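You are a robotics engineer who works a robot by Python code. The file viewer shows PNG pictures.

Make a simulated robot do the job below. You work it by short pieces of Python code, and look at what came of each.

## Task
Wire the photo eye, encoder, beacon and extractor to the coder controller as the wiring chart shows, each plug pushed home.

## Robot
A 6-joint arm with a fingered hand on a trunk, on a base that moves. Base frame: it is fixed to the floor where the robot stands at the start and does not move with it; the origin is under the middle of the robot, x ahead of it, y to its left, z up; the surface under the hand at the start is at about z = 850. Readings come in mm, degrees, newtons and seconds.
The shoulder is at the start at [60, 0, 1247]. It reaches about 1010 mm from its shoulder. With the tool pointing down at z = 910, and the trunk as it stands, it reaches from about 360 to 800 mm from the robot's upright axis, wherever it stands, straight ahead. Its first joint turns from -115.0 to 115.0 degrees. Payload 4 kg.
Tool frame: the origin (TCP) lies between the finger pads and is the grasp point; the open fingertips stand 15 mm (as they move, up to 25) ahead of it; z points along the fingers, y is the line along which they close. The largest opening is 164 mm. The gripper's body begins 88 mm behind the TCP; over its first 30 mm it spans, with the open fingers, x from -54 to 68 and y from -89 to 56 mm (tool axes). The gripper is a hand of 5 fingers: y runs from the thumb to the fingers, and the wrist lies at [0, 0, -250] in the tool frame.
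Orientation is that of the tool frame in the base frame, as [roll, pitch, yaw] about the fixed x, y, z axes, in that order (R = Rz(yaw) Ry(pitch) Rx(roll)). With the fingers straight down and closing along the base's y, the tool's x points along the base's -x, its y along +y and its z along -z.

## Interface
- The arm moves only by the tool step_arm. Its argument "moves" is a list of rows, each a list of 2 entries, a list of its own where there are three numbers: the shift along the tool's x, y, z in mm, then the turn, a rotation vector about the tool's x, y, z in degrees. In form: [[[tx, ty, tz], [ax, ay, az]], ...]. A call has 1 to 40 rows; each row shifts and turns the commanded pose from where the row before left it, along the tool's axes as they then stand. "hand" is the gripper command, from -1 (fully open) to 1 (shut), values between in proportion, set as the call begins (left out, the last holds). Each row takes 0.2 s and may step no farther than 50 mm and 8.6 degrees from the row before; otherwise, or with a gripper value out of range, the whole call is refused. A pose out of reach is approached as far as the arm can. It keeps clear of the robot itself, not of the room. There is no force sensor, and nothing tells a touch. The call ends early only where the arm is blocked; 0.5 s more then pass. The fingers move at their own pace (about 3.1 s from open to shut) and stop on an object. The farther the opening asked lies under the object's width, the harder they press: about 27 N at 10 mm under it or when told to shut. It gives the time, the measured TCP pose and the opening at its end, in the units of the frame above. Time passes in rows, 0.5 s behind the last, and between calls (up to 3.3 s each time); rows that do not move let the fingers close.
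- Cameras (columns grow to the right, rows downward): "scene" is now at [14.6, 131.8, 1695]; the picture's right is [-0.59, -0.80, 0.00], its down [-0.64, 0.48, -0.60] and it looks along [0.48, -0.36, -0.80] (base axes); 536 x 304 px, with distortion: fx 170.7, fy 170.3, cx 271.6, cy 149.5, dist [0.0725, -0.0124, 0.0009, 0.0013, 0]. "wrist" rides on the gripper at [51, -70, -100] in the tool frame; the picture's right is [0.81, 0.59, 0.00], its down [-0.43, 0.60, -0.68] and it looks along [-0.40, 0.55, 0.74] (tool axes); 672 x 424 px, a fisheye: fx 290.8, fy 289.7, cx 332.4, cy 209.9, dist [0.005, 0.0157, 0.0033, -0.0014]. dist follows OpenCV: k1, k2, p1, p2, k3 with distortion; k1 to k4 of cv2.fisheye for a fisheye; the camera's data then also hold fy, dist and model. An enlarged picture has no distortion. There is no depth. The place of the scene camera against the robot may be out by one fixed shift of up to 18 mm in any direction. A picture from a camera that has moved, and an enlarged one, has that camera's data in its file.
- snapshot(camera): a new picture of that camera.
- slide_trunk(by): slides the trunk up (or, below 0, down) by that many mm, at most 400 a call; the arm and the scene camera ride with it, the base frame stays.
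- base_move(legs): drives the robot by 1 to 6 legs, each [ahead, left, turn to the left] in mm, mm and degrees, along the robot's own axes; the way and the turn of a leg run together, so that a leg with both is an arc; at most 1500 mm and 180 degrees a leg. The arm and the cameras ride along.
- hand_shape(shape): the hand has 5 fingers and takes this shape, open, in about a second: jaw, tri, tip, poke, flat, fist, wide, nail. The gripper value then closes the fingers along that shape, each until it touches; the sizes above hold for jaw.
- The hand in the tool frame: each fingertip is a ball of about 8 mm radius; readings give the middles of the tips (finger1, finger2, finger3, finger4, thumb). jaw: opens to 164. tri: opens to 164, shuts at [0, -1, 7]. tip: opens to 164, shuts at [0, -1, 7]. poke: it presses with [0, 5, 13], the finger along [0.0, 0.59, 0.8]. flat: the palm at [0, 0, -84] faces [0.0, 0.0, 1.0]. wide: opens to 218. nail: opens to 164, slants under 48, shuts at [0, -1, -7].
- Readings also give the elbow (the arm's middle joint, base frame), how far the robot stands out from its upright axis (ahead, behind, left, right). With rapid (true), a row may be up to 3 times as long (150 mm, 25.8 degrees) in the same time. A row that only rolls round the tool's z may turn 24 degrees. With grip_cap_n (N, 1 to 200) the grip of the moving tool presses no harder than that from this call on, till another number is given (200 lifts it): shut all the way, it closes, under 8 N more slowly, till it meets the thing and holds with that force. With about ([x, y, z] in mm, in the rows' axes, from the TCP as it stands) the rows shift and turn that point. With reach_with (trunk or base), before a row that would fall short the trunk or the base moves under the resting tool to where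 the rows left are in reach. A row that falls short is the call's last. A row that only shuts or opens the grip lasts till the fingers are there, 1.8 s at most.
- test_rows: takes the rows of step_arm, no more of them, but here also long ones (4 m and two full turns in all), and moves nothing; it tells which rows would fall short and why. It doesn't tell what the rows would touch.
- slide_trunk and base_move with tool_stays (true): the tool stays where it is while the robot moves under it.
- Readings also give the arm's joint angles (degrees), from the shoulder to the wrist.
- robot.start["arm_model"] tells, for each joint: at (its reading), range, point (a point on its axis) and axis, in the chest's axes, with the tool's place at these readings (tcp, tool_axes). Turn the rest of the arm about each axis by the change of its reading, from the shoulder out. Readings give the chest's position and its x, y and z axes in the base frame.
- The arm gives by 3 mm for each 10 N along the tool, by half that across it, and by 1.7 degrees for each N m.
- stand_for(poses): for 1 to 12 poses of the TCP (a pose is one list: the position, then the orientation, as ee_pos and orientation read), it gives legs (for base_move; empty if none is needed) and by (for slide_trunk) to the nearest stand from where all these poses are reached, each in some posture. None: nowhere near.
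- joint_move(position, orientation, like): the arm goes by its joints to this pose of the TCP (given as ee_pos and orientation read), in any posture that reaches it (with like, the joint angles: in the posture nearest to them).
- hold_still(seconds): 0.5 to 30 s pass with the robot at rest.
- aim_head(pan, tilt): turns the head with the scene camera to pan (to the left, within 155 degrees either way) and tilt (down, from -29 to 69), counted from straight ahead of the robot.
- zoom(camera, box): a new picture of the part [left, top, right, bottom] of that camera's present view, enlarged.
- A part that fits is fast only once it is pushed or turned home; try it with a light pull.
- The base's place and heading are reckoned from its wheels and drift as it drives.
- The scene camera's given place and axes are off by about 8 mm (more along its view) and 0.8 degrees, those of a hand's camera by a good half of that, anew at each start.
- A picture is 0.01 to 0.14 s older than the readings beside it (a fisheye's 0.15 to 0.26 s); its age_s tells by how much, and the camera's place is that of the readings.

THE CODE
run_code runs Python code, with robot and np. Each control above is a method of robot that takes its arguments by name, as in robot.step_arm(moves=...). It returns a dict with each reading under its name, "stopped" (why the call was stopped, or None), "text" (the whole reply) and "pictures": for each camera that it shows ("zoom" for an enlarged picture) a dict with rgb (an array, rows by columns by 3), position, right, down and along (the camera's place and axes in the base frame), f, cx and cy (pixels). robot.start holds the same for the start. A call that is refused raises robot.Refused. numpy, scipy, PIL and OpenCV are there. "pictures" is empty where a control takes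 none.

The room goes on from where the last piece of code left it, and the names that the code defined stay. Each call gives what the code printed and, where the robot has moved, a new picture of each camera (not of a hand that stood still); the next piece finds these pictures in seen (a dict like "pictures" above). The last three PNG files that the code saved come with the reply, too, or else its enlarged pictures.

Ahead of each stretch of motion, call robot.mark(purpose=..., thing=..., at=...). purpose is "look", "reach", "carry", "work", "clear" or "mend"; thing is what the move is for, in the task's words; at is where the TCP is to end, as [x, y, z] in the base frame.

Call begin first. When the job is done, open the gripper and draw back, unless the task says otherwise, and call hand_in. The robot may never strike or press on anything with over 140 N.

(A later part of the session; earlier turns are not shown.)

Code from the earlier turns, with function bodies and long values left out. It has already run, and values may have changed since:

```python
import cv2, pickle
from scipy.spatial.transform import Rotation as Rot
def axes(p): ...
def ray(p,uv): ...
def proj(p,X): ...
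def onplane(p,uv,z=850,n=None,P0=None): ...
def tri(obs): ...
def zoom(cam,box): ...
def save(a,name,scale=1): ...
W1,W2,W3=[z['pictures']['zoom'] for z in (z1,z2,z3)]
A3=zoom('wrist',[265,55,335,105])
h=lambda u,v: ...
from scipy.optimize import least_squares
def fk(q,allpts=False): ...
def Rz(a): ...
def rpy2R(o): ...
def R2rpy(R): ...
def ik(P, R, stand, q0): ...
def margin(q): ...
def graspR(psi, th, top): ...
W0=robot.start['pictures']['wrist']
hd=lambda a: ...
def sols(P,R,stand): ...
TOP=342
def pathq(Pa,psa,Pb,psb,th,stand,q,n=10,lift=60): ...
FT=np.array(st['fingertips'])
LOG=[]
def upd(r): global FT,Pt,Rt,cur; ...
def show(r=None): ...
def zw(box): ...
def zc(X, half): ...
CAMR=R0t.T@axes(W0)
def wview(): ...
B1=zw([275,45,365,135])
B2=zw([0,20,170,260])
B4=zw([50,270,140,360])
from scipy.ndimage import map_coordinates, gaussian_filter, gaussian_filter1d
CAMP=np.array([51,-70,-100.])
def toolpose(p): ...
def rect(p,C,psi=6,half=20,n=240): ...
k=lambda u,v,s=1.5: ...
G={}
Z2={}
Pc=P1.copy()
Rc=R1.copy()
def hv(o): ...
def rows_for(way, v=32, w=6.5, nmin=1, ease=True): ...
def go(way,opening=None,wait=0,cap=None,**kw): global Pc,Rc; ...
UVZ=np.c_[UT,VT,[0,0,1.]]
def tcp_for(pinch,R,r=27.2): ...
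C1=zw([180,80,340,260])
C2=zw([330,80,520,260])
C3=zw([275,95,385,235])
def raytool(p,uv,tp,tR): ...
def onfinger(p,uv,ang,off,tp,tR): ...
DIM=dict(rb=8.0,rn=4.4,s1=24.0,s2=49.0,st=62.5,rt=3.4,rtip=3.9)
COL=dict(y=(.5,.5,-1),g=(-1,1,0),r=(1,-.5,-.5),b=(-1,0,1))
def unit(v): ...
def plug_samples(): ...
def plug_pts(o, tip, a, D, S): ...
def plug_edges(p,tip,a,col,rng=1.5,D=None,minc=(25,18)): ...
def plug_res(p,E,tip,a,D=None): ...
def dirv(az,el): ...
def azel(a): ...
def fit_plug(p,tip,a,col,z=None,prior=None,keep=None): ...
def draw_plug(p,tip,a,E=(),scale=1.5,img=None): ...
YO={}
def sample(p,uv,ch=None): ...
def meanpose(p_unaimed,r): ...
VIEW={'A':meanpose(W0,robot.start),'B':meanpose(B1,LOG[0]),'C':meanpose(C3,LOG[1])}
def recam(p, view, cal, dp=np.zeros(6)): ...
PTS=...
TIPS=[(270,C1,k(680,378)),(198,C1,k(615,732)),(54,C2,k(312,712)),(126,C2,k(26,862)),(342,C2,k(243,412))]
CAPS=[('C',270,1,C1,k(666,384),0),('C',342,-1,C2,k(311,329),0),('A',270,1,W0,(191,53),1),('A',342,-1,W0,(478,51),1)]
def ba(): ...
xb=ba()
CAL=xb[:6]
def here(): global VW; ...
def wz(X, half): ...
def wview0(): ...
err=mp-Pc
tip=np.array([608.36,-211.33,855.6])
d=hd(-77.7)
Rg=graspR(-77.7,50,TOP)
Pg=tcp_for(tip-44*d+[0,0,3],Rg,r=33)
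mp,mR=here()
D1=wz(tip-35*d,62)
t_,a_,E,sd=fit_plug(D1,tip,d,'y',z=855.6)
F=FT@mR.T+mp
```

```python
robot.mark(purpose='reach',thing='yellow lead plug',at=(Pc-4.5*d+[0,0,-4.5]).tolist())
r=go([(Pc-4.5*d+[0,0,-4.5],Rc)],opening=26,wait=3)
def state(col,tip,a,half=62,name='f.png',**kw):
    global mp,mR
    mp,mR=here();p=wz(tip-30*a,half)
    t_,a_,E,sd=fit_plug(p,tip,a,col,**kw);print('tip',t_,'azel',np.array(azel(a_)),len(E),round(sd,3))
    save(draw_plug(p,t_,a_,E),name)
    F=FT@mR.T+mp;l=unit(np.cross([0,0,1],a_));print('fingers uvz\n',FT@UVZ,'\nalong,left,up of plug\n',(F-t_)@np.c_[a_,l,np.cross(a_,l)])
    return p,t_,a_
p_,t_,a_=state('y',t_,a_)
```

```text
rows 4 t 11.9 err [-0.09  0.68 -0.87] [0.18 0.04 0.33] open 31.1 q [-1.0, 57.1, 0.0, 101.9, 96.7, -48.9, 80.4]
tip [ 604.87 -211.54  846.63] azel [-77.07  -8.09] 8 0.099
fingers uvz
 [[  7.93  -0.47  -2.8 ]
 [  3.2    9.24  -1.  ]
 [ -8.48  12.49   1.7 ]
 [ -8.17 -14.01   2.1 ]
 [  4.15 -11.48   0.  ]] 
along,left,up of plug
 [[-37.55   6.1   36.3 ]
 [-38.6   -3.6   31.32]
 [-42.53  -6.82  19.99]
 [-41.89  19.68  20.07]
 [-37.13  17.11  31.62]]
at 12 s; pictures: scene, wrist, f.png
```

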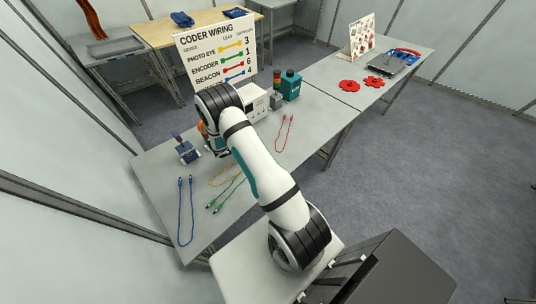

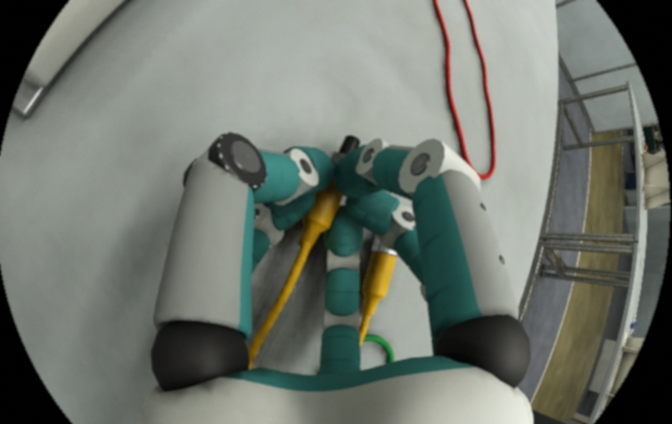

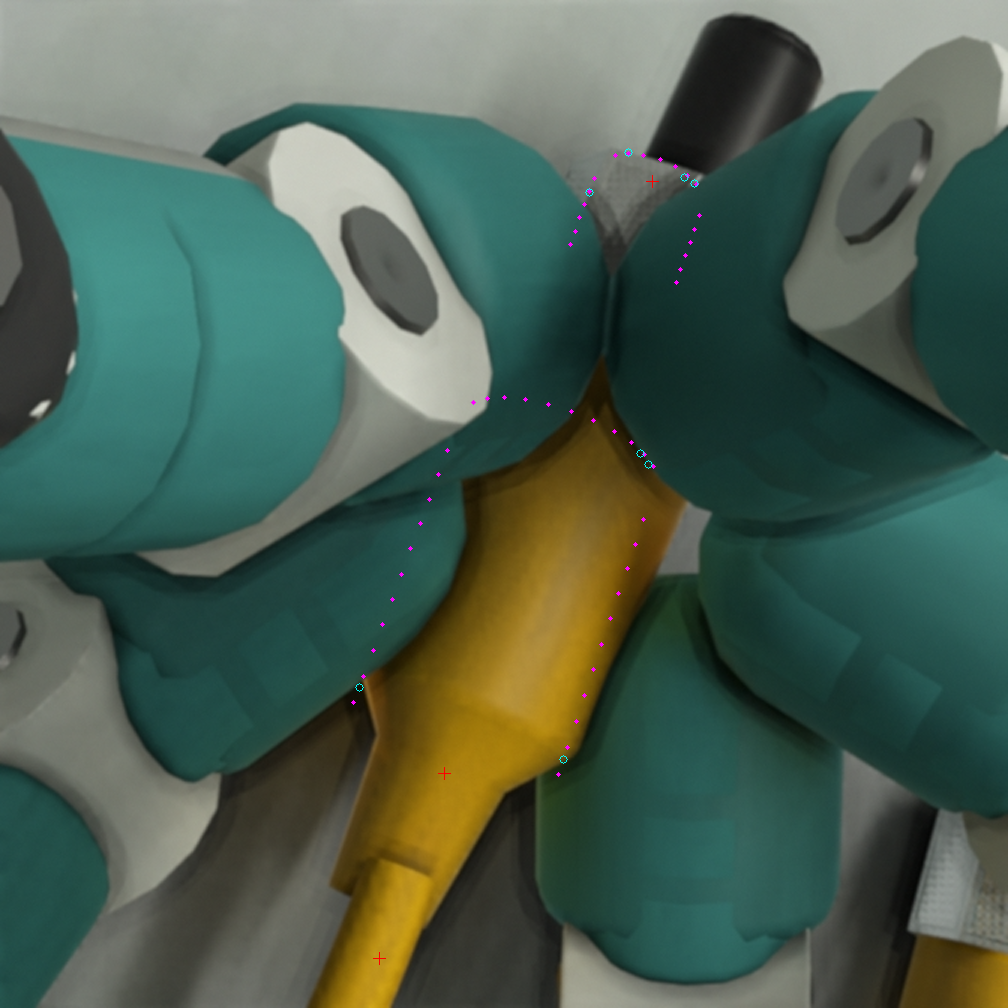

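```python
G1=p_
tD,aD,E,sd=fit_plug(D1,np.array([608.64,-209.74,858.1]),hd(-77.8),'y')
print(tD,azel(aD),sd)
tD,aD,E,sd=fit_plug(D1,np.array([608.64,-209.74,858.1]),hd(-77.8),'y',prior=lambda t,a:[a[2]*3000]);print(tD,azel(aD),sd)
def profile(p,tt,a0,ss,col='y'):
    o=p['position'];w=(o-tt)-a0*((o-tt)@a0);e2=unit(np.cross(a0,w));out=[]
    for s in ss:
        t=np.arange(-11,11,.02);X=tt-a0*s+t[:,None]*e2;I=-sample(p,proj(p,X)) if s<12 else sample(p,proj(p,X),COL[col])
        g=gaussian_filter1d(I,5,order=1);out.append((s,t[np.argmax(g)],t[np.argmin(g)]))
    return np.array(out)
print(profile(D1,tD,aD,[1,2,4,6,8,26,30,35,40,44,46,47,48,49,50,51,52,53,54,56,58,60,61,62,63,64,66]).T)
save(G1,'g.png',1.5)
```

```text
[ 608.73 -209.52  858.44] (np.float64(-78.00732938022486), np.float64(-0.5090059471967281)) 0.09138029584076934
[ 608.66 -209.71  858.18] (np.float64(-77.83252318729578), np.float64(-0.002074504439745073)) 0.11038160728990386
[[ 1.    2.    4.    6.    8.   26.   30.   35.   40.   44.   46.   47.   48.   49.   50.   51.   52.   53.   54.   56.   58.   60.   61.   62.   63.   64.
  66.  ]
 [-4.26 -4.28 -4.18 -4.14 -4.12 -7.2  -7.2  -7.22 -7.64 -7.6  -7.6  -7.6  -7.5  -6.28 -5.48 -4.7  -4.04 -3.92 -3.82 -3.62 -3.4  -3.16 -3.06 -2.22 -2.16 -2.12
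  -2.  ]
 [ 4.16  4.2   4.2   4.24  4.22  7.48  7.5   7.52  7.76  7.8   7.82  7.84  7.66  6.88  5.98  5.1   4.42  4.32  4.22  4.    3.78  3.54  3.44  2.32  2.4   2.44
   2.48]]
at 12 s; pictures: g.png
```

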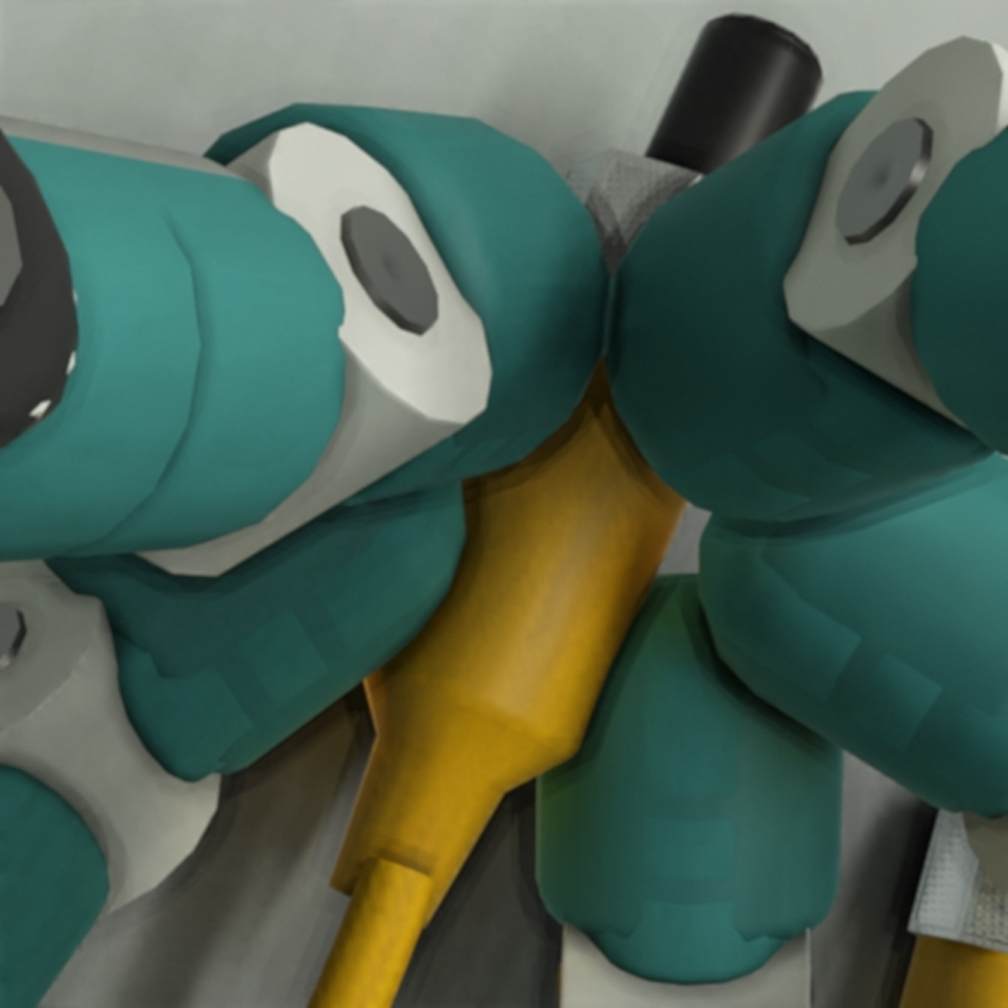

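```python
DIM.update(rb=7.5,rn=4.21,s1=23.6,s2=47.7,st=61.5)
def plug_samples():
    S=[]
    for sg in (-1,1):
        for s in np.linspace(25.5,46.5,15): S.append(('body',sg,s))
        for s in np.linspace(1.5,10.5,10): S.append(('nose',sg,s))
        for s in np.linspace(54,60,5): S.append(('rel',sg,s))
        for s in (49,49.8,50.6): S.append(('cone',sg,s))
    for a in np.linspace(-65,65,11): S.append(('nut',0,a))
    for a in np.linspace(-60,60,9): S.append(('tip',0,a))
    return S
def plug_pts(o,tip,a,D,S):
    X=[];Y=[]
    w=(o-tip)-a*((o-tip)@a);L=np.linalg.norm(w);e1=w/L;e2=np.cross(a,e1);ha=(o-tip)@a
    for kind,sg,x in S:
        if kind in('body','nose','rel','cone'):
            r,sl={'body':(D['rb'],0),'nose':(D['rn'],0),'rel':(D.get('rr',3.9)-.108*(x-55),.108),'cone':(D['rb']-.83*(x-D['s2']),.83)}[kind]
            # normal = m - sl*a ; silhouette: normal.(o-P)=0
            c=np.clip((r+sl*(ha+x))/L,-.99,.99);m=c*e1+sg*np.sqrt(1-c*c)*e2
            P=tip-a*x+r*m;X.append(P);Y.append(P+.5*unit(m-sl*a))
        else:
            m=np.cos(np.radians(x))*e1+np.sin(np.radians(x))*e2
            if kind=='nut': P=tip-a*D['s1']+D['rb']*m
            else:
                if ha>0: m=-np.cos(np.radians(x))*e1+np.sin(np.radians(x))*e2
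                P=tip-a*.3+(D['rn']-.3)*m
            X.append(P);Y.append(P+.5*a)
    return np.array(X),np.array(Y)
def plug_edges(p,tip,a,col,rng=1.5,D=None,minc=(25,18)):
    D=D or DIM;S=plug_samples();o=np.array(p['position'],float)
    X,Y=plug_pts(o,tip,a,D,S);u=proj(p,X);nn=proj(p,Y)-u;nn/=np.linalg.norm(nn,axis=1)[:,None]
    sc=p['f']/((tip-o)@p['along']);t=np.arange(-rng*sc,rng*sc,.25)
    uv=u[:,None]+t[None,:,None]*nn[:,None];Ic=sample(p,uv,COL[col]);Ig=sample(p,uv)
    out=[];hgt,wid=p['rgb'].shape[:2]
    for i,s in enumerate(S):
        if not(3<u[i,0]<wid-3 and 3<u[i,1]<hgt-3): continue
        dark=s[0] in('nose','tip');I=Ig[i] if dark else -Ic[i]
        g=gaussian_filter1d(I,4,order=1,mode='nearest');j=int(np.argmax(g))
        if j<3 or j>len(t)-4: continue
        lo,hi=I[max(j-14,0)],I[min(j+14,len(t)-1)]
        if hi-lo<minc[int(dark)]: continue
        jj=slice(max(j-8,0),j+9);ww=np.clip(g[jj]-.5*g[j],0,None);tj=(t[jj]*ww).sum()/ww.sum()
        out.append((s,u[i]+tj*nn[i],nn[i]))
    return out
def init_plug(p,uvt,uvb,guess_mid,s=1.5,L=61.5):
    # tip and tail pixels; the middle's depth taken from a guess
    o,d1=ray(p,k(*uvt,s));_,d2=ray(p,k(*uvb,s));D0=np.linalg.norm(guess_mid-o);best=[]
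    for sg in (1,-1):
        f=lambda x:[np.linalg.norm(d1*x[0]-d2*x[1])-L,np.linalg.norm((d1*x[0]+d2*x[1])/2)-D0]
        x=least_squares(f,[D0+sg*15,D0-sg*15]).x;best.append((o+d1*x[0],unit(d1*x[0]-d2*x[1])))
    return best[0]
def fingers(t_,a_):
    F=FT@mR.T+mp;l=unit(np.cross([0,0,1],a_));return (F-t_)@np.c_[a_,l,np.cross(a_,l)]
t0,a0=init_plug(G1,(762,62),(385,880),mp+[0,0,-14]);print(t0,azel(a0))
t_,a_,E,sd=fit_plug(G1,t0,a0,'y');print(t_,azel(a_),len(E),sd);print(fingers(t_,a_))
save(draw_plug(G1,t_,a_,E),'f.png')
```

```text
[ 608.82 -213.93  865.88] (np.float64(-81.11045643846339), np.float64(-4.1573605738765185))
[ 611.32 -211.27  872.72] (np.float64(-75.86287738552143), np.float64(8.178232815138095)) 49 0.12780732996040506
[[-30.76   0.46  19.7 ]
 [-33.36  -9.21  15.25]
 [-40.37 -12.31   5.48]
 [-39.18  14.17   5.29]
 [-31.44  11.47  15.06]]
at 12 s; pictures: f.png
```

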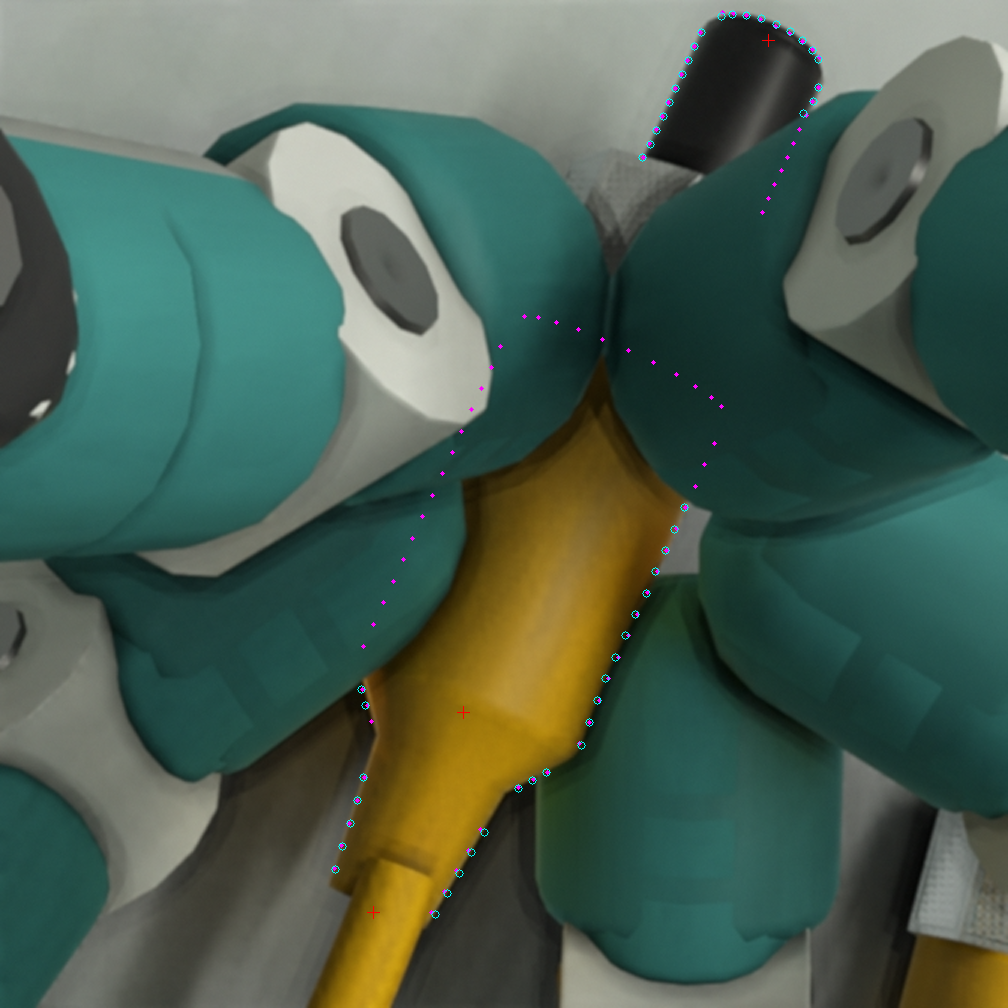

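```python
th_,ah_=mR.T@(t_-mp),mR.T@a_   # plug in the tool frame
print(th_@UVZ,ah_@UVZ)
R2=graspR(-50,48,TOP);P2=Pc+np.array([-5,70,85])
robot.mark(purpose='carry',thing='yellow lead plug to photo eye',at=P2.tolist())
r=go([(Pc+[0,3,30],Rc),(P2,R2)],v=24)
def held(col,half=62,name='f.png',**kw):
    global mp,mR,th_,ah_,t_,a_
    mp,mR=here();t0=mp+mR@th_;a0=mR@ah_;p=wz(t0-30*a0,half)
    t_,a_,E,sd=fit_plug(p,t0,a0,col,**kw);save(draw_plug(p,t_,a_,E),name)
    print('tip',t_,'azel',np.array(azel(a_)),len(E),round(sd,3),'| in hand',(mR.T@(t_-mp))@UVZ,(mR.T@a_)@UVZ);print(fingers(t_,a_))
    if len(E)>=30: th_,ah_=mR.T@(t_-mp),mR.T@a_
    return p
G2=held('y')
```

```text
[17.83 -0.9  32.36] [ 0.75 -0.03  0.66]
rows 8 t 14.0 err [ 1.71 -0.52  0.93] [ 0.   -0.11  0.11] open 29.8 q [-4.6, 37.8, 0.0, 122.7, 73.0, -39.2, 82.8]
tip [ 624.07 -135.07  959.54] azel [-47.82   6.53] 47 0.087 | in hand [20.23 -1.52 32.17] [ 0.75 -0.04  0.66]
[[-29.97   0.61  16.84]
 [-34.15  -9.27  12.96]
 [-41.6  -12.93   3.16]
 [-41.62  13.56   3.8 ]
 [-31.32  12.6   12.14]]
at 14 s; pictures: scene, wrist, f.png
```

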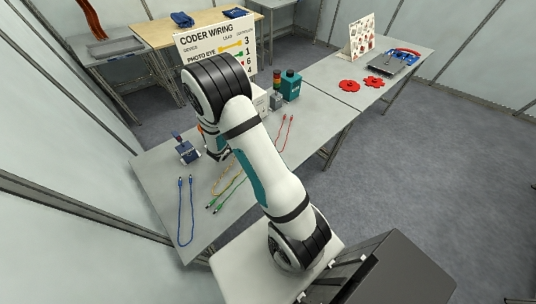

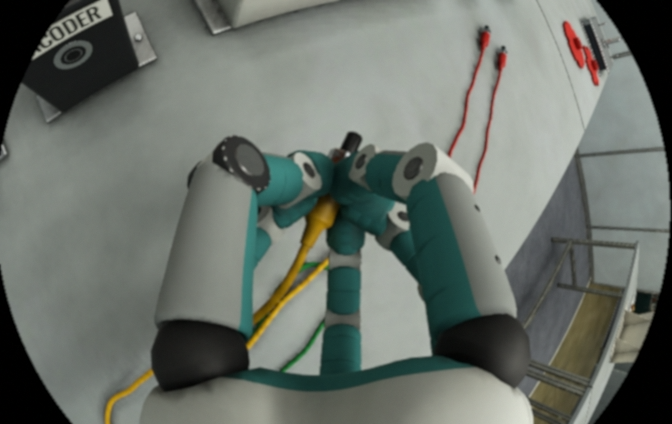

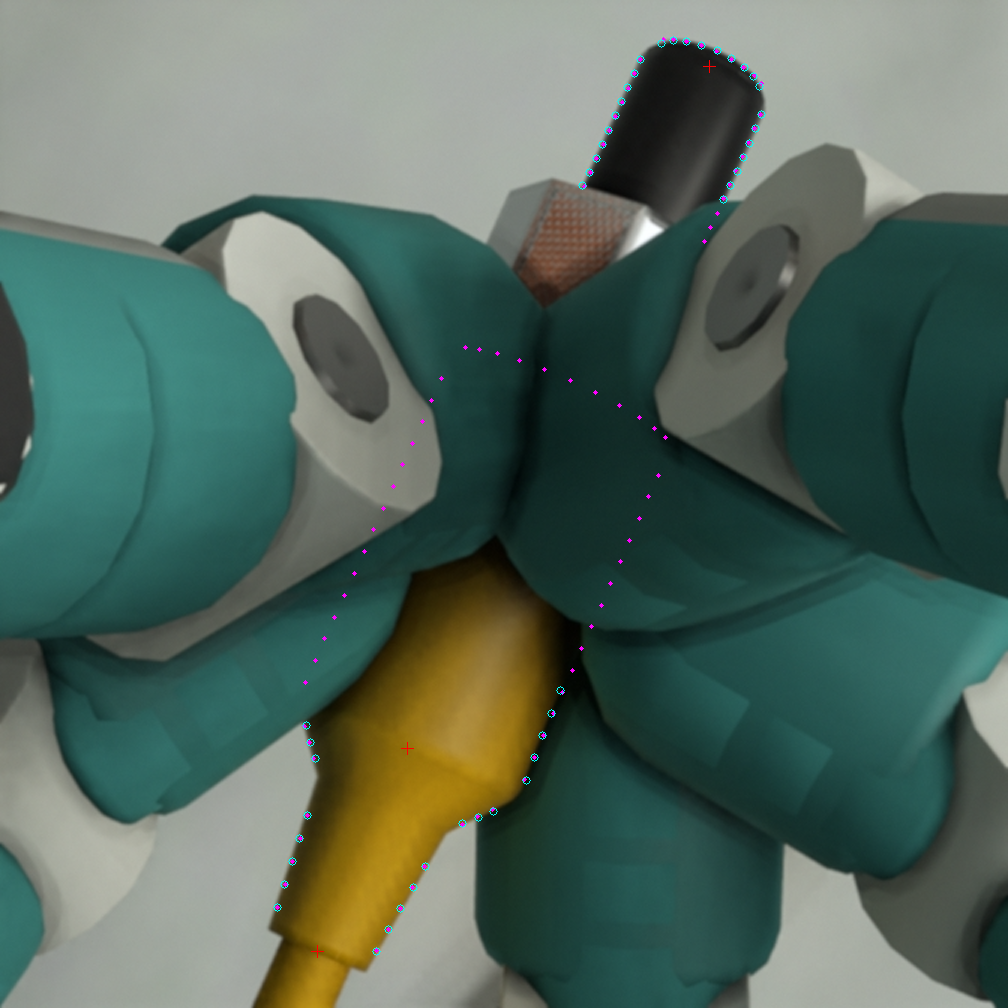

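```python
def align(a,b):
    c=np.cross(a,b);s=np.linalg.norm(c)
    return np.eye(3) if s<1e-9 else Rot.from_rotvec(c/s*np.arctan2(s,a@b)).as_matrix()
def pose_for(tipW,psi,el=0):
    av=ah_@UVZ;th=np.degrees(np.arctan2(av[2],av[0]))+el
    R=graspR(psi,th,TOP);R=align(R@ah_,dirv(psi,el))@R
    return np.array(tipW)-R@th_,R
print(G2['rgb'].shape)
Ze=wz(np.array([740.3,-10.3,916]),30)   # encoder socket, seen on the way
SOCK=dict(eye=np.array([723.7,141.6,913.]),enc=np.array([740.3,-10.3,916.5]))
Pe,Re=pose_for(SOCK['eye']-30*hd(6),6);print(Pe)
robot.mark(purpose='carry',thing='yellow lead plug to photo eye',at=Pe.tolist())
r=go([(np.array([612,40,965]),graspR(-15,44,TOP)),(Pe,Re)],v=30)
G3=held('y',half=70)
Zs=wz(SOCK['eye'],40);save(Zs,'s.png',1.5)
save(np.hstack([rect(Zs,SOCK['eye'],n=500,half=25),rect(Ze,SOCK['enc'],n=500,half=25)]),'r.png')
```

```text
(672, 672, 3)
[657.59 134.44 923.69]
rows 12 t 17.0 err [0.31 0.76 0.01] [-0.23  0.25 -0.14] open 30.4 q [-15.9, 43.3, 0.0, 116.2, 22.1, -21.7, 96.3]
tip [694.15 138.47 912.44] azel [5.62 0.16] 50 0.089 | in hand [20.32 -0.96 32.36] [ 0.75 -0.03  0.66]
[[-28.73   0.73  17.47]
 [-34.16  -8.96  13.28]
 [-41.91 -13.78   3.09]
 [-41.87  13.81   4.17]
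 [-31.67  14.04  12.4 ]]
at 17 s; pictures: scene, wrist, f.png, s.png, r.png
```

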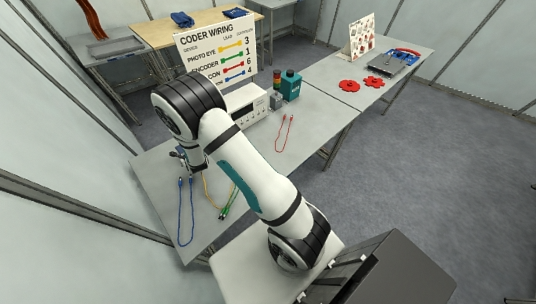

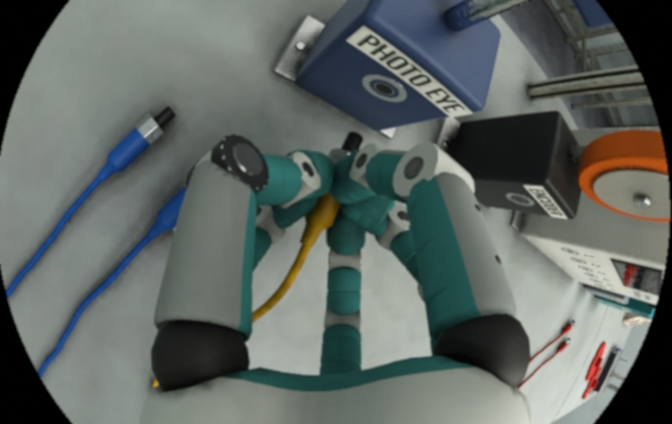

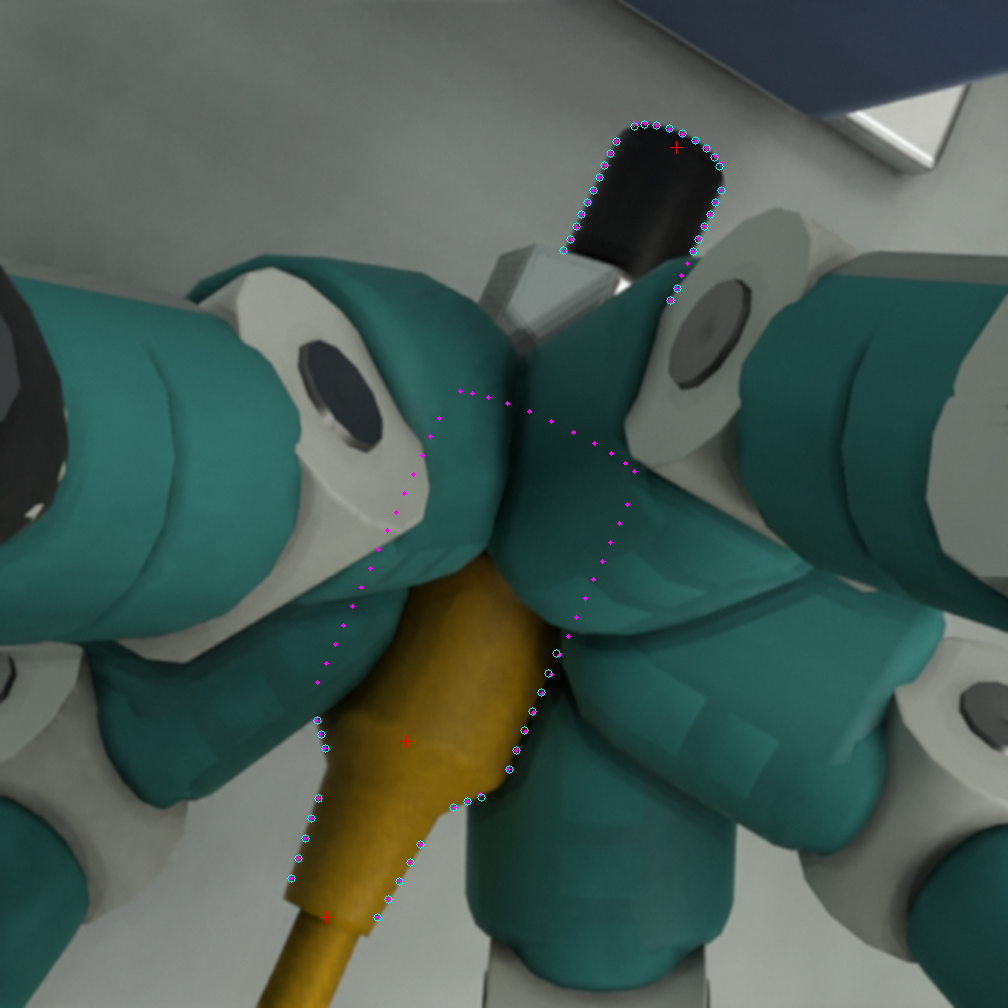

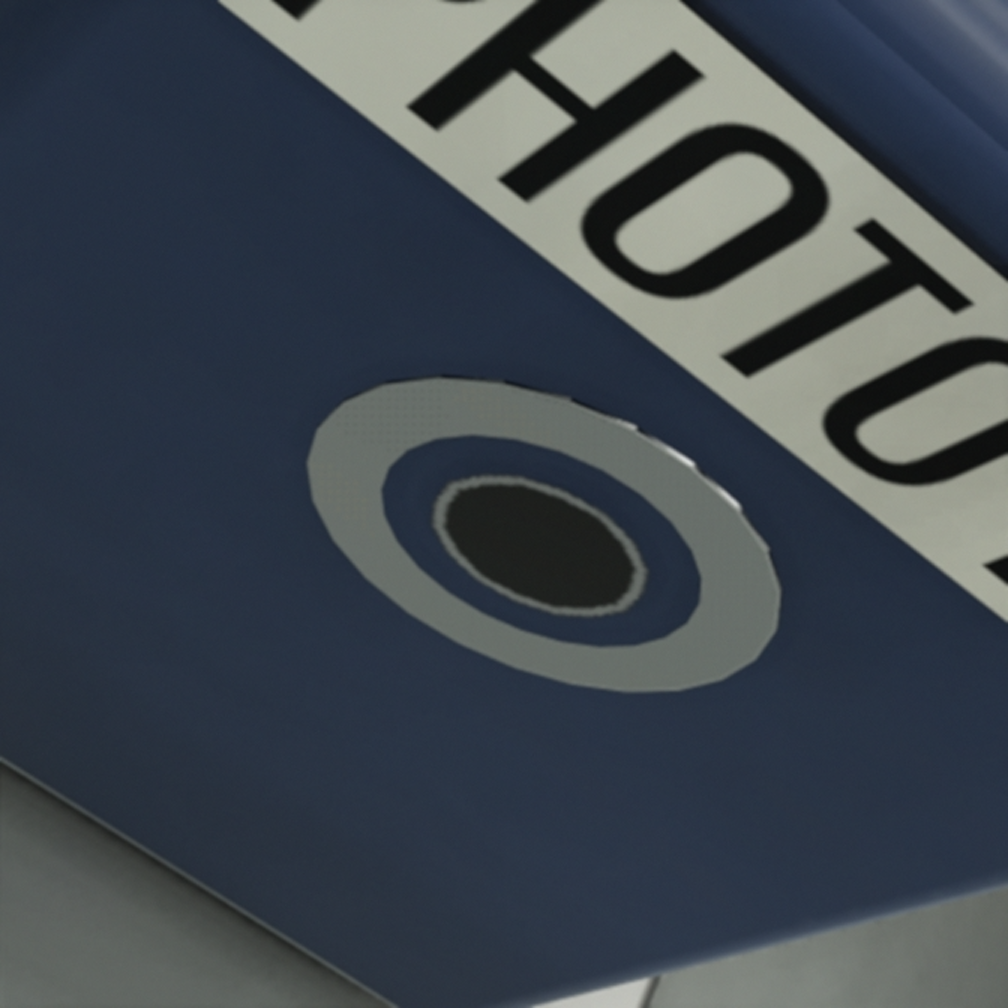

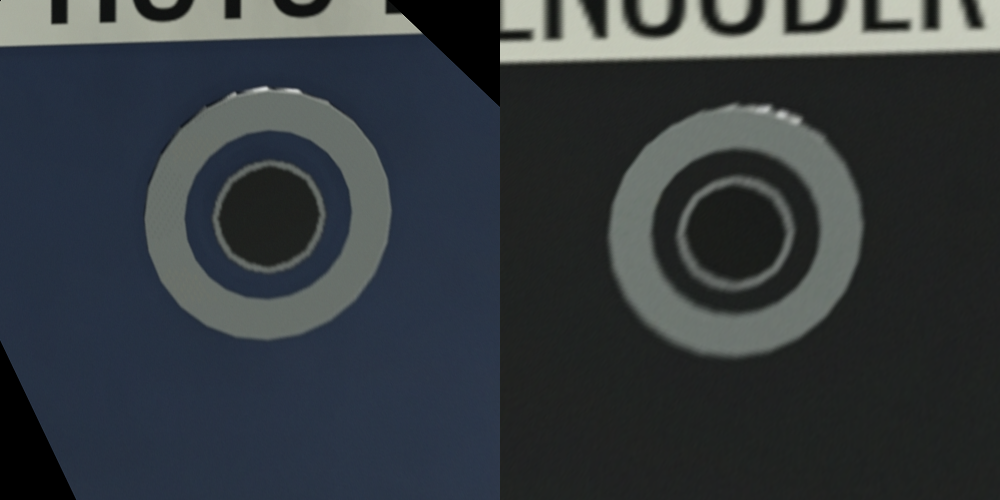

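```python
RING=dict(ro=12.6,ri=8.5)
def ring_pts(C,psi,r,ang):
    e1=-np.cross([0,0,1.],hd(psi));ang=np.radians(ang)
    return np.array(C)+np.atleast_1d(r)[:,None]*(np.cos(ang)[:,None]*e1+np.sin(ang)[:,None]*np.array([0,0,1.]))
def grad3(p,uv):
    if '_g' not in p: p['_g']=gaussian_filter(p['rgb'].astype(float),(.7,.7,0))
    sh=uv.shape[:-1];q=uv.reshape(-1,2)
    I=np.stack([map_coordinates(p['_g'][...,c],[q[:,1],q[:,0]],order=1,mode='nearest').reshape(sh) for c in range(3)],-1)
    return np.linalg.norm(gaussian_filter1d(I,3,axis=-2,order=1,mode='nearest'),axis=-1)
def ring_edges(p,C,psi,rng):
    out=[];e1=-np.cross([0,0,1.],hd(psi));w=p['position']-C;va=np.degrees(np.arctan2(w[2],w@e1))
    for key,angs in (('ro',va+180+np.linspace(-105,105,60)),('ri',np.linspace(0,360,72,endpoint=False))):
        r=np.full(len(angs),RING[key]);u=proj(p,ring_pts(C,psi,r,angs));tn=proj(p,ring_pts(C,psi,r,angs+1))-u
        nn=np.c_[tn[:,1],-tn[:,0]];nn/=np.linalg.norm(nn,axis=1)[:,None]
        rad=((proj(p,ring_pts(C,psi,r+1,angs))-u)*nn).sum(1)
        for i in range(len(angs)):
            L=max(abs(rad[i])*rng,2);t=np.arange(-L,L,.25);g=grad3(p,u[i]+t[:,None]*nn[i]);j=int(np.argmax(g))
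            if j<2 or j>len(t)-3 or g[j]<1: continue
            jj=slice(max(j-8,0),j+9);ww=np.clip(g[jj]-.5*g[j],0,None)
            out.append((key,angs[i],u[i]+(t[jj]*ww).sum()/ww.sum()*nn[i],nn[i]))
    return out
def ring_res(p,E,C,psi,RG=None):
    RG=RG or RING;u=proj(p,ring_pts(C,psi,np.array([RG[e[0]] for e in E]),np.array([e[1] for e in E])))
    return ((u-np.array([e[2] for e in E]))*np.array([e[3] for e in E])).sum(1)
def ring_init(p,C,psi):
    # template match on the rectified patch
    im=rect(p,C,psi,half=30,n=150).astype(np.float32);g=sum(cv2.Sobel(im[...,c],-1,1,0)**2+cv2.Sobel(im[...,c],-1,0,1)**2 for c in range(3))**.5
    g=gaussian_filter(np.minimum(g,120),1);best=None;sc=149/60
    for f in (.92,.96,1,1.04,1.08):
        T_=np.zeros((81,81),np.float32)
        for r in (RING['ro'],RING['ri'],5.3): cv2.circle(T_,(40*16,40*16),int(r*f*sc*16),1,1,cv2.LINE_AA,4)
        m=cv2.matchTemplate(g.astype(np.float32),gaussian_filter(T_,1),cv2.TM_CCOEFF_NORMED);j=np.unravel_index(np.argmax(m),m.shape)
        if best is None or m[j]>best[0]: best=(m[j],j,f)
    _,j,f=best;e1=-np.cross([0,0,1.],hd(psi));X=C+e1*((j[1]+40)/sc-30)-np.array([0,0,1.])*((j[0]+40)/sc-30)
    return p['position']+(X-p['position'])/f
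def fit_ring(p,C,psi,freepsi=False):
    x=np.r_[ring_init(p,np.array(C,float),psi),psi]
    for rng in (1.3,1.,.7):
        E=ring_edges(p,x[:3],x[3],rng)
        s=least_squares(lambda x:np.r_[ring_res(p,E,x[:3],x[3]),0 if freepsi else (x[3]-psi)*1e3],x,loss='soft_l1',f_scale=.5);x=s.x
    r=ring_res(p,E,x[:3],x[3]);return x[:3],x[3],[e for e,q in zip(E,r) if abs(q)<1.5],np.std(r[abs(r)<1.5])
RO={}
for nm,lst in dict(eye=[('A',recam(W3,VIEW['A'],CAL)),('B',recam(Z2['eye'],VIEW['B'],CAL)),('F',Zs)],enc=[('A',recam(W3,VIEW['A'],CAL)),('B',recam(Z2['enc'],VIEW['B'],CAL)),('E',Ze)]).items():
    for vn,p in lst:
        C,ps,E,sd=fit_ring(p,SOCK[nm],6,True);RO[nm,vn]=(p,E,C);print(nm,vn,C,round(ps,2),len(E),round(sd,2),np.linalg.norm(C-p['position']).round(1))
    print(nm,tri([(RO[nm,v][0],proj(RO[nm,v][0],RO[nm,v][2])[0]) for v,_ in lst]))
# facing from the label's lower edge
for uv in [((232,8),(1000,618))]:
    a,b=[onplane(Zs,k(*u),930) for u in uv];print('label dir',np.degrees(np.arctan2(*(b-a)[1::-1]))+90)
```

```text
eye A [726.63 144.67 907.23] 6.38 132 0.36 706.6
eye B [721.68 140.19 913.76] 6.9 132 0.17 337.1
eye F [724.47 139.44 915.65] 7.25 132 0.31 161.2
eye (array([722.78, 139.42, 914.68]), array([0.94, 1.49, 1.95]))
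enc A [740.49 -10.01 914.75] 6.75 132 0.25 628.5
enc B [739.99 -10.48 913.94] 6.87 132 0.21 319.8
enc E [741.38  -8.43 916.57] 7.33 132 0.32 211.8
enc (array([739.49, -10.  , 916.96]), array([1.08, 0.98, 1.81]))
label dir 6.978206293255752
at 17 s; pictures: none, as the robot has not moved
```

```python
VIEW['D']=D1['view'];VIEW['E']=Ze['view'];VIEW['F']=Zs['view']
Ze2=wz(np.array([740,-10,916.]),22);Zb=wz(np.array([622,236,858.]),55)
OB=[]  # (view, raw picture, kind, name, edges)
OBJ={}
def add_ring(vn,raw,nm,C0):
    p=recam(raw,VIEW[vn],CAL);C,ps,E,sd=fit_ring(p,C0,7);print('ring',nm,vn,C,len(E),round(sd,2))
    if len(E)>60: OB.append((vn,raw,'ring',nm,E));OBJ.setdefault(nm,C)
def add_plug(vn,raw,nm,t0,psi):
    p=recam(raw,VIEW[vn],CAL);t,a,E,sd=fit_plug(p,np.array(t0,float),hd(psi),nm[0],prior=lambda t,a:[a[2]*500]);print('plug',nm,vn,t,np.array(azel(a)),len(E),round(sd,2))
    if len(E)>35: OB.append((vn,raw,'plug',nm,E));OBJ.setdefault(nm,np.r_[t,azel(a)])
for vn,raw in [('F',Zs['raw']),('B',Z2['eye']),('A',W3)]: add_ring(vn,raw,'eye',[723,139.5,915])
for vn,raw in [('E',Ze['raw']),('F',Ze2['raw']),('B',Z2['enc']),('A',W3)]: add_ring(vn,raw,'enc',[740,-10,916])
for vn,raw in [('A',W3),('B',B2)]: add_ring(vn,raw,'c1',[758,-164,917]);add_ring(vn,raw,'c2',[763,-209.4,917])
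for vn,raw in [('D',D1['raw']),('C',C3),('B',B1),('A',A3)]:
    add_plug(vn,raw,'y1',[608.5,-210,857.5],-77.8)
    if vn!='D': add_plug(vn,raw,'y2',[555.3,-202,857.5],-70.7)
save(Zb,'s.png',1.5);save(B4,'b4.png',1.5)
```

```text
ring eye F [724.54 139.41 915.54] 132 0.4
ring eye B [721.68 140.18 913.77] 132 0.18
ring eye A [727.43 145.76 905.93] 132 0.36
ring enc E [741.47  -8.39 916.45] 132 0.34
ring enc F [743.74 -11.29 915.43] 132 0.36
ring enc B [739.96 -10.48 914.01] 132 0.24
ring enc A [740.85  -9.71 914.2 ] 132 0.25
ring c1 A [ 761.12 -163.21  912.66] 132 0.21
ring c2 A [ 765.   -209.54  915.23] 132 0.27
ring c1 B [ 757.93 -164.87  916.38] 124 0.35
ring c2 B [ 766.57 -214.96  911.2 ] 117 0.46
plug y1 D [ 608.65 -209.67  858.14] [-77.87  -0.65] 83 0.12
plug y1 C [ 608.86 -209.33  858.3 ] [-78.01  -0.22] 64 0.1
plug y2 C [ 556.33 -201.6   857.45] [-70.97   0.16] 66 0.12
plug y1 B [ 607.57 -209.41  859.39] [-77.82  -0.13] 75 0.14
plug y2 B [ 554.96 -201.27  859.34] [-70.82  -0.05] 80 0.11
plug y1 A [ 605.53 -213.12  865.89] [-77.57  -0.01] 86 0.1
plug y2 A [ 553.45 -204.95  865.92] [-70.76   0.04] 86 0.09
at 17 s; pictures: s.png, b4.png
```

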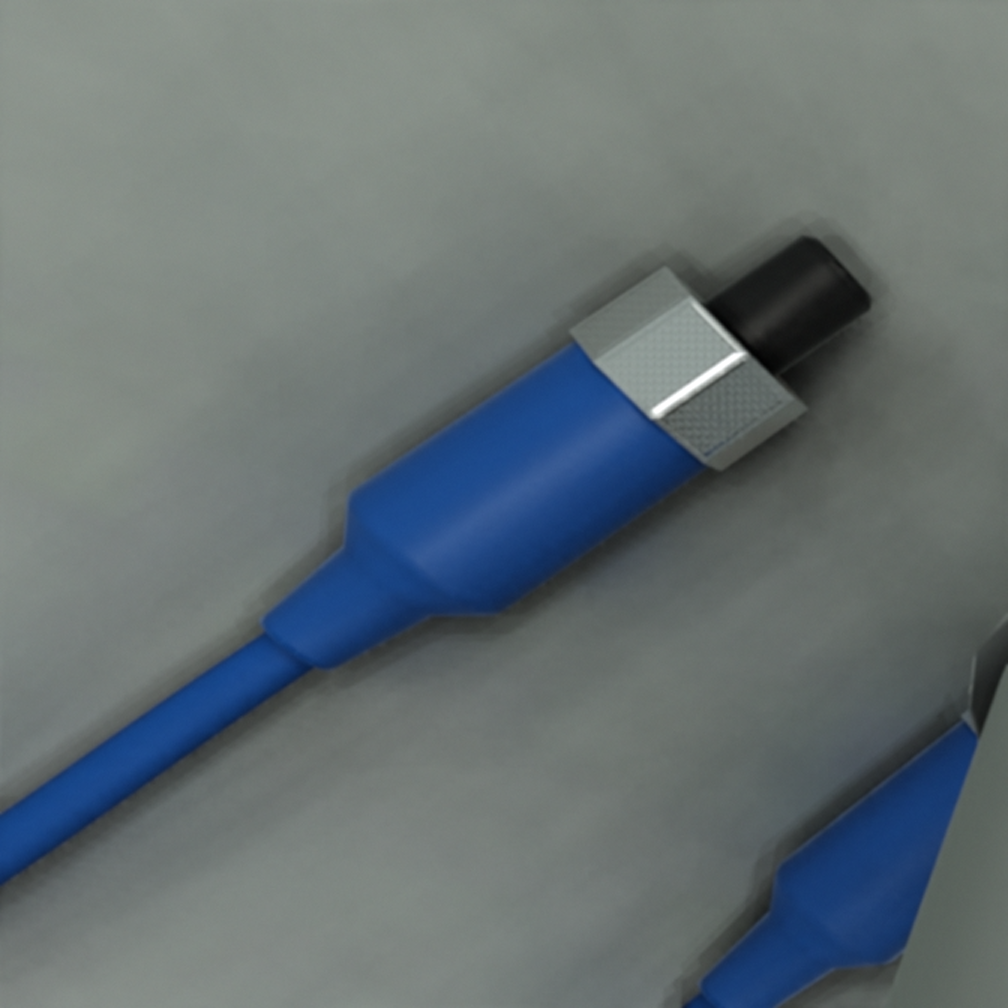

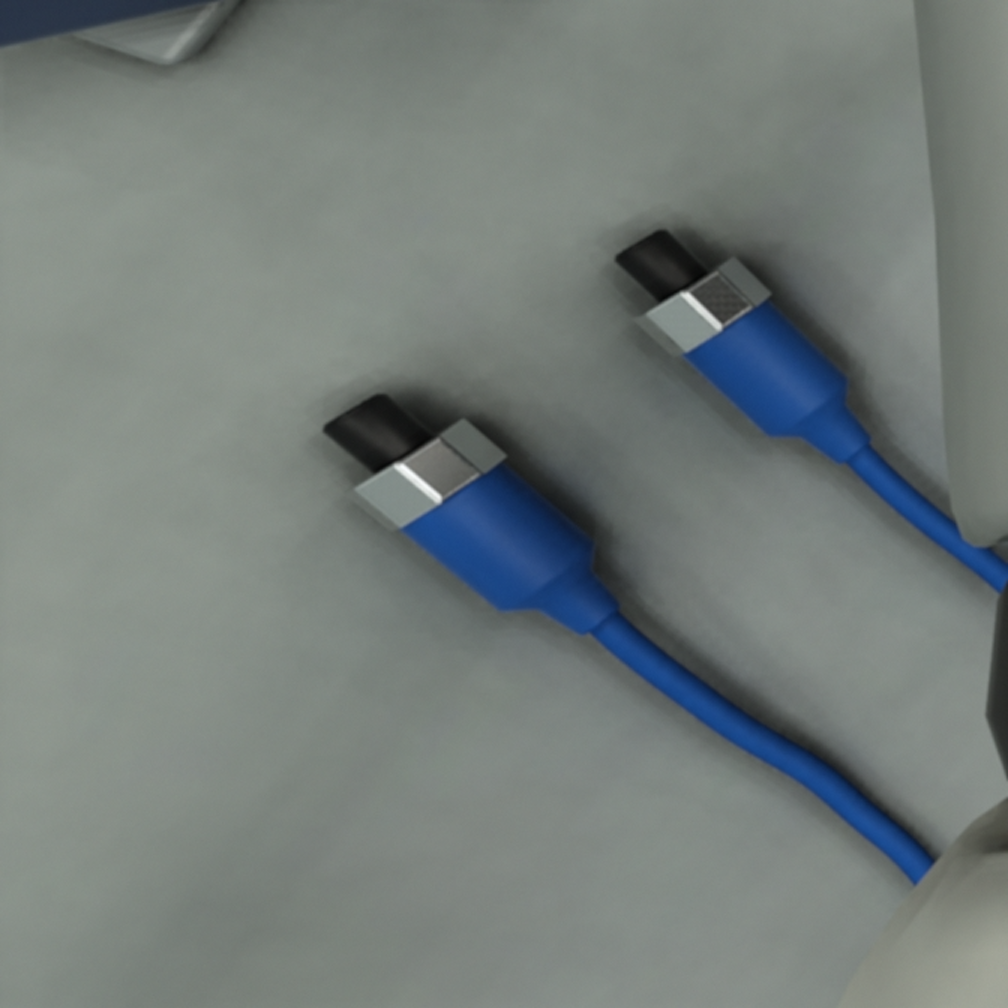

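```python
add_plug('F',Zb['raw'],'b2',onplane(Zb,k(838,267),858),-17)
pB=recam(B4,VIEW['B'],CAL)
add_plug('B',B4,'b2',onplane(pB,k(353,411),858),-17);add_plug('B',B4,'b1',onplane(pB,k(640,243),858),-21.6)
def ba2(cal0):
    vs=sorted({o[0] for o in OB});names=list(OBJ);off={};x0=list(cal0)+[0]*(6*len(vs))
    for n in names: off[n]=len(x0);x0+=list(OBJ[n])
    g=len(x0);x0+=[RING['ro'],RING['ri'],7.0,DIM['rb'],DIM['rn'],DIM['s1'],DIM['s2'],3.9,858,34.5,6.5,0,0]
    def f(x,pr=False):
        cal=x[:6];dp=dict(zip(vs,x[6:6+6*len(vs)].reshape(-1,6)));y=x[g:]
        r=[cal[:3]/4,cal[3:]/.4]+[np.r_[d[:3]/.45,d[3:]/.07] for d in dp.values()]
        RG=dict(ro=y[0],ri=y[1]);D=dict(DIM,rb=y[3],rn=y[4],s1=y[5],s2=y[6],rr=y[7])
        for vn,raw,kind,nm,E in OB:
            p=recam(raw,VIEW[vn],cal,dp[vn]);z=x[off[nm]:]
            if kind=='ring': r.append(ring_res(p,E,z[:3],y[2],RG)/2.)
            else: r.append(plug_res(p,E,z[:3],dirv(*z[3:5]),D)/.4)
        for n in names:
            if len(OBJ[n])==5: z=x[off[n]:];r.append([(z[2]-y[8])/.5,z[4]/.7])
        r.append([(y[9]-34.5)/.8,(y[10]-6.5)/1.,y[11]/.4,y[12]/.4])
        v=VIEW['C']
        for ang,p,uv in TIPS:
            P=v[0]+v[1]@(hd(ang)*y[9]+[y[11],y[12],y[10]]);r.append((proj(recam(p,v,cal),P)[0]-uv)/6)
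        if pr:
            print('cal',cal)
            for a,b in dp.items(): print(a,b)
            for n in names: print(n,x[off[n]:off[n]+len(OBJ[n])])
            print(y);print([np.round(np.sqrt(np.mean(np.square(a))),1).item() for a in r])
        return np.concatenate(r)
    s=least_squares(f,np.array(x0,float),loss='soft_l1',x_scale='jac',max_nfev=15);f(s.x,True);sd=np.sqrt(np.diag(np.linalg.inv(s.jac.T@s.jac)));print('sd',sd[:6],sd[g:])
    return s.x,g,off
xb,g_,off_=ba2(CAL)
```

```text
plug b2 F [660.38 232.96 856.86] [-18.22  -0.06] 67 0.07
plug b2 B [657.65 232.16 855.04] [-18.49  -0.03] 70 0.09
plug b1 B [641.93 183.72 856.79] [-20.66   3.97] 77 0.11
cal [-0.97 -2.17 -0.51 -0.55  0.06  0.45]
A [-0.27  0.05 -0.15  0.07  0.07 -0.01]
B [ 1.9   0.43  0.12  0.06 -0.02  0.03]
C [ 0.06  0.12  0.56  0.01 -0.13  0.06]
D [ 0.38  0.05 -0.29 -0.   -0.01  0.  ]
E [-0.18  0.17 -0.12 -0.56  0.03 -0.12]
F [-0.1  -0.18  0.08  0.06 -0.01 -0.36]
eye [722.79 139.58 917.32]
enc [740.25  -9.44 917.19]
c1 [ 758.2  -162.93  917.65]
c2 [ 763.5  -208.55  917.63]
y1 [ 608.76 -209.81  856.27  -77.96   -0.24]
y2 [ 555.82 -201.41  856.22  -71.04   -0.1 ]
b2 [660.85 233.42 855.49 -19.19   0.54]
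b1 [644.92 185.84 855.76 -20.12   2.38]
[ 12.46   8.41   6.65   7.51   4.22  23.84  48.35   4.05 855.92  35.58   6.77  -0.05  -0.22]
[0.4, 1.0, 0.6, 1.8, 1.0, 0.4, 3.4, 2.1, 0.1, 0.1, 0.2, 0.2, 0.1, 0.1, 0.1, 0.1, 0.1, 0.2, 0.2, 0.3, 0.3, 0.3, 0.3, 0.3, 0.3, 0.3, 0.2, 0.3, 0.3, 0.6, 0.4, 0.8, 2.4, 0.7, 1.2, 0.3, 0.2, 0.6, 0.2]
sd [0.82 0.67 0.92 0.09 0.09 0.13] [0.03 0.03 0.16 0.03 0.03 0.09 0.14 0.04 1.19 0.61 0.83 0.38 0.46]
at 17 s; pictures: none, as the robot has not moved
```

```python
CAL=xb[:6].copy();RING.update(ro=12.45,ri=8.41);DIM.update(rb=7.51,rn=4.22,s1=23.85,s2=48.3,rr=4.05,st=62)
def sock(nm,psi,half=36):
    p=wz(SOCK[nm],half);C,ps,E,sd=fit_ring(p,SOCK[nm],psi);print('socket',nm,C,len(E),round(sd,2));SOCK[nm]=C;return p
def rel(nm,psi):
    B=np.c_[hd(psi),hd(psi+90),[0,0,1]];e=(t_-SOCK[nm])@B;print('tip - socket (along,left,up)',e,'axis',np.array(azel(a_))-[psi,0]);return e
G3=held('y',half=62);Zs=sock('eye',6.8);rel('eye',6.8)
Sx=zoom('scene',[165,125,245,230]);save(Sx,'s.png',2)
Sx=zoom('scene',[172,135,212,175]);save(Sx,'s2.png',2)
```

```text
tip [693.88 138.68 912.39] azel [6.44 2.66] 47 0.088 | in hand [20.04 -1.18 32.22] [ 0.78 -0.04  0.62]
[[-27.63   0.91  18.78]
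 [-33.37  -8.71  14.84]
 [-41.63 -13.42   4.99]
 [-41.15  14.17   6.06]
 [-30.6   14.25  13.83]]
socket eye [722.85 140.12 917.37] 132 0.39
tip - socket (along,left,up) [-28.94   1.99  -4.97] axis [-0.36  2.66]
at 17 s; pictures: f.png, s.png, s2.png
```

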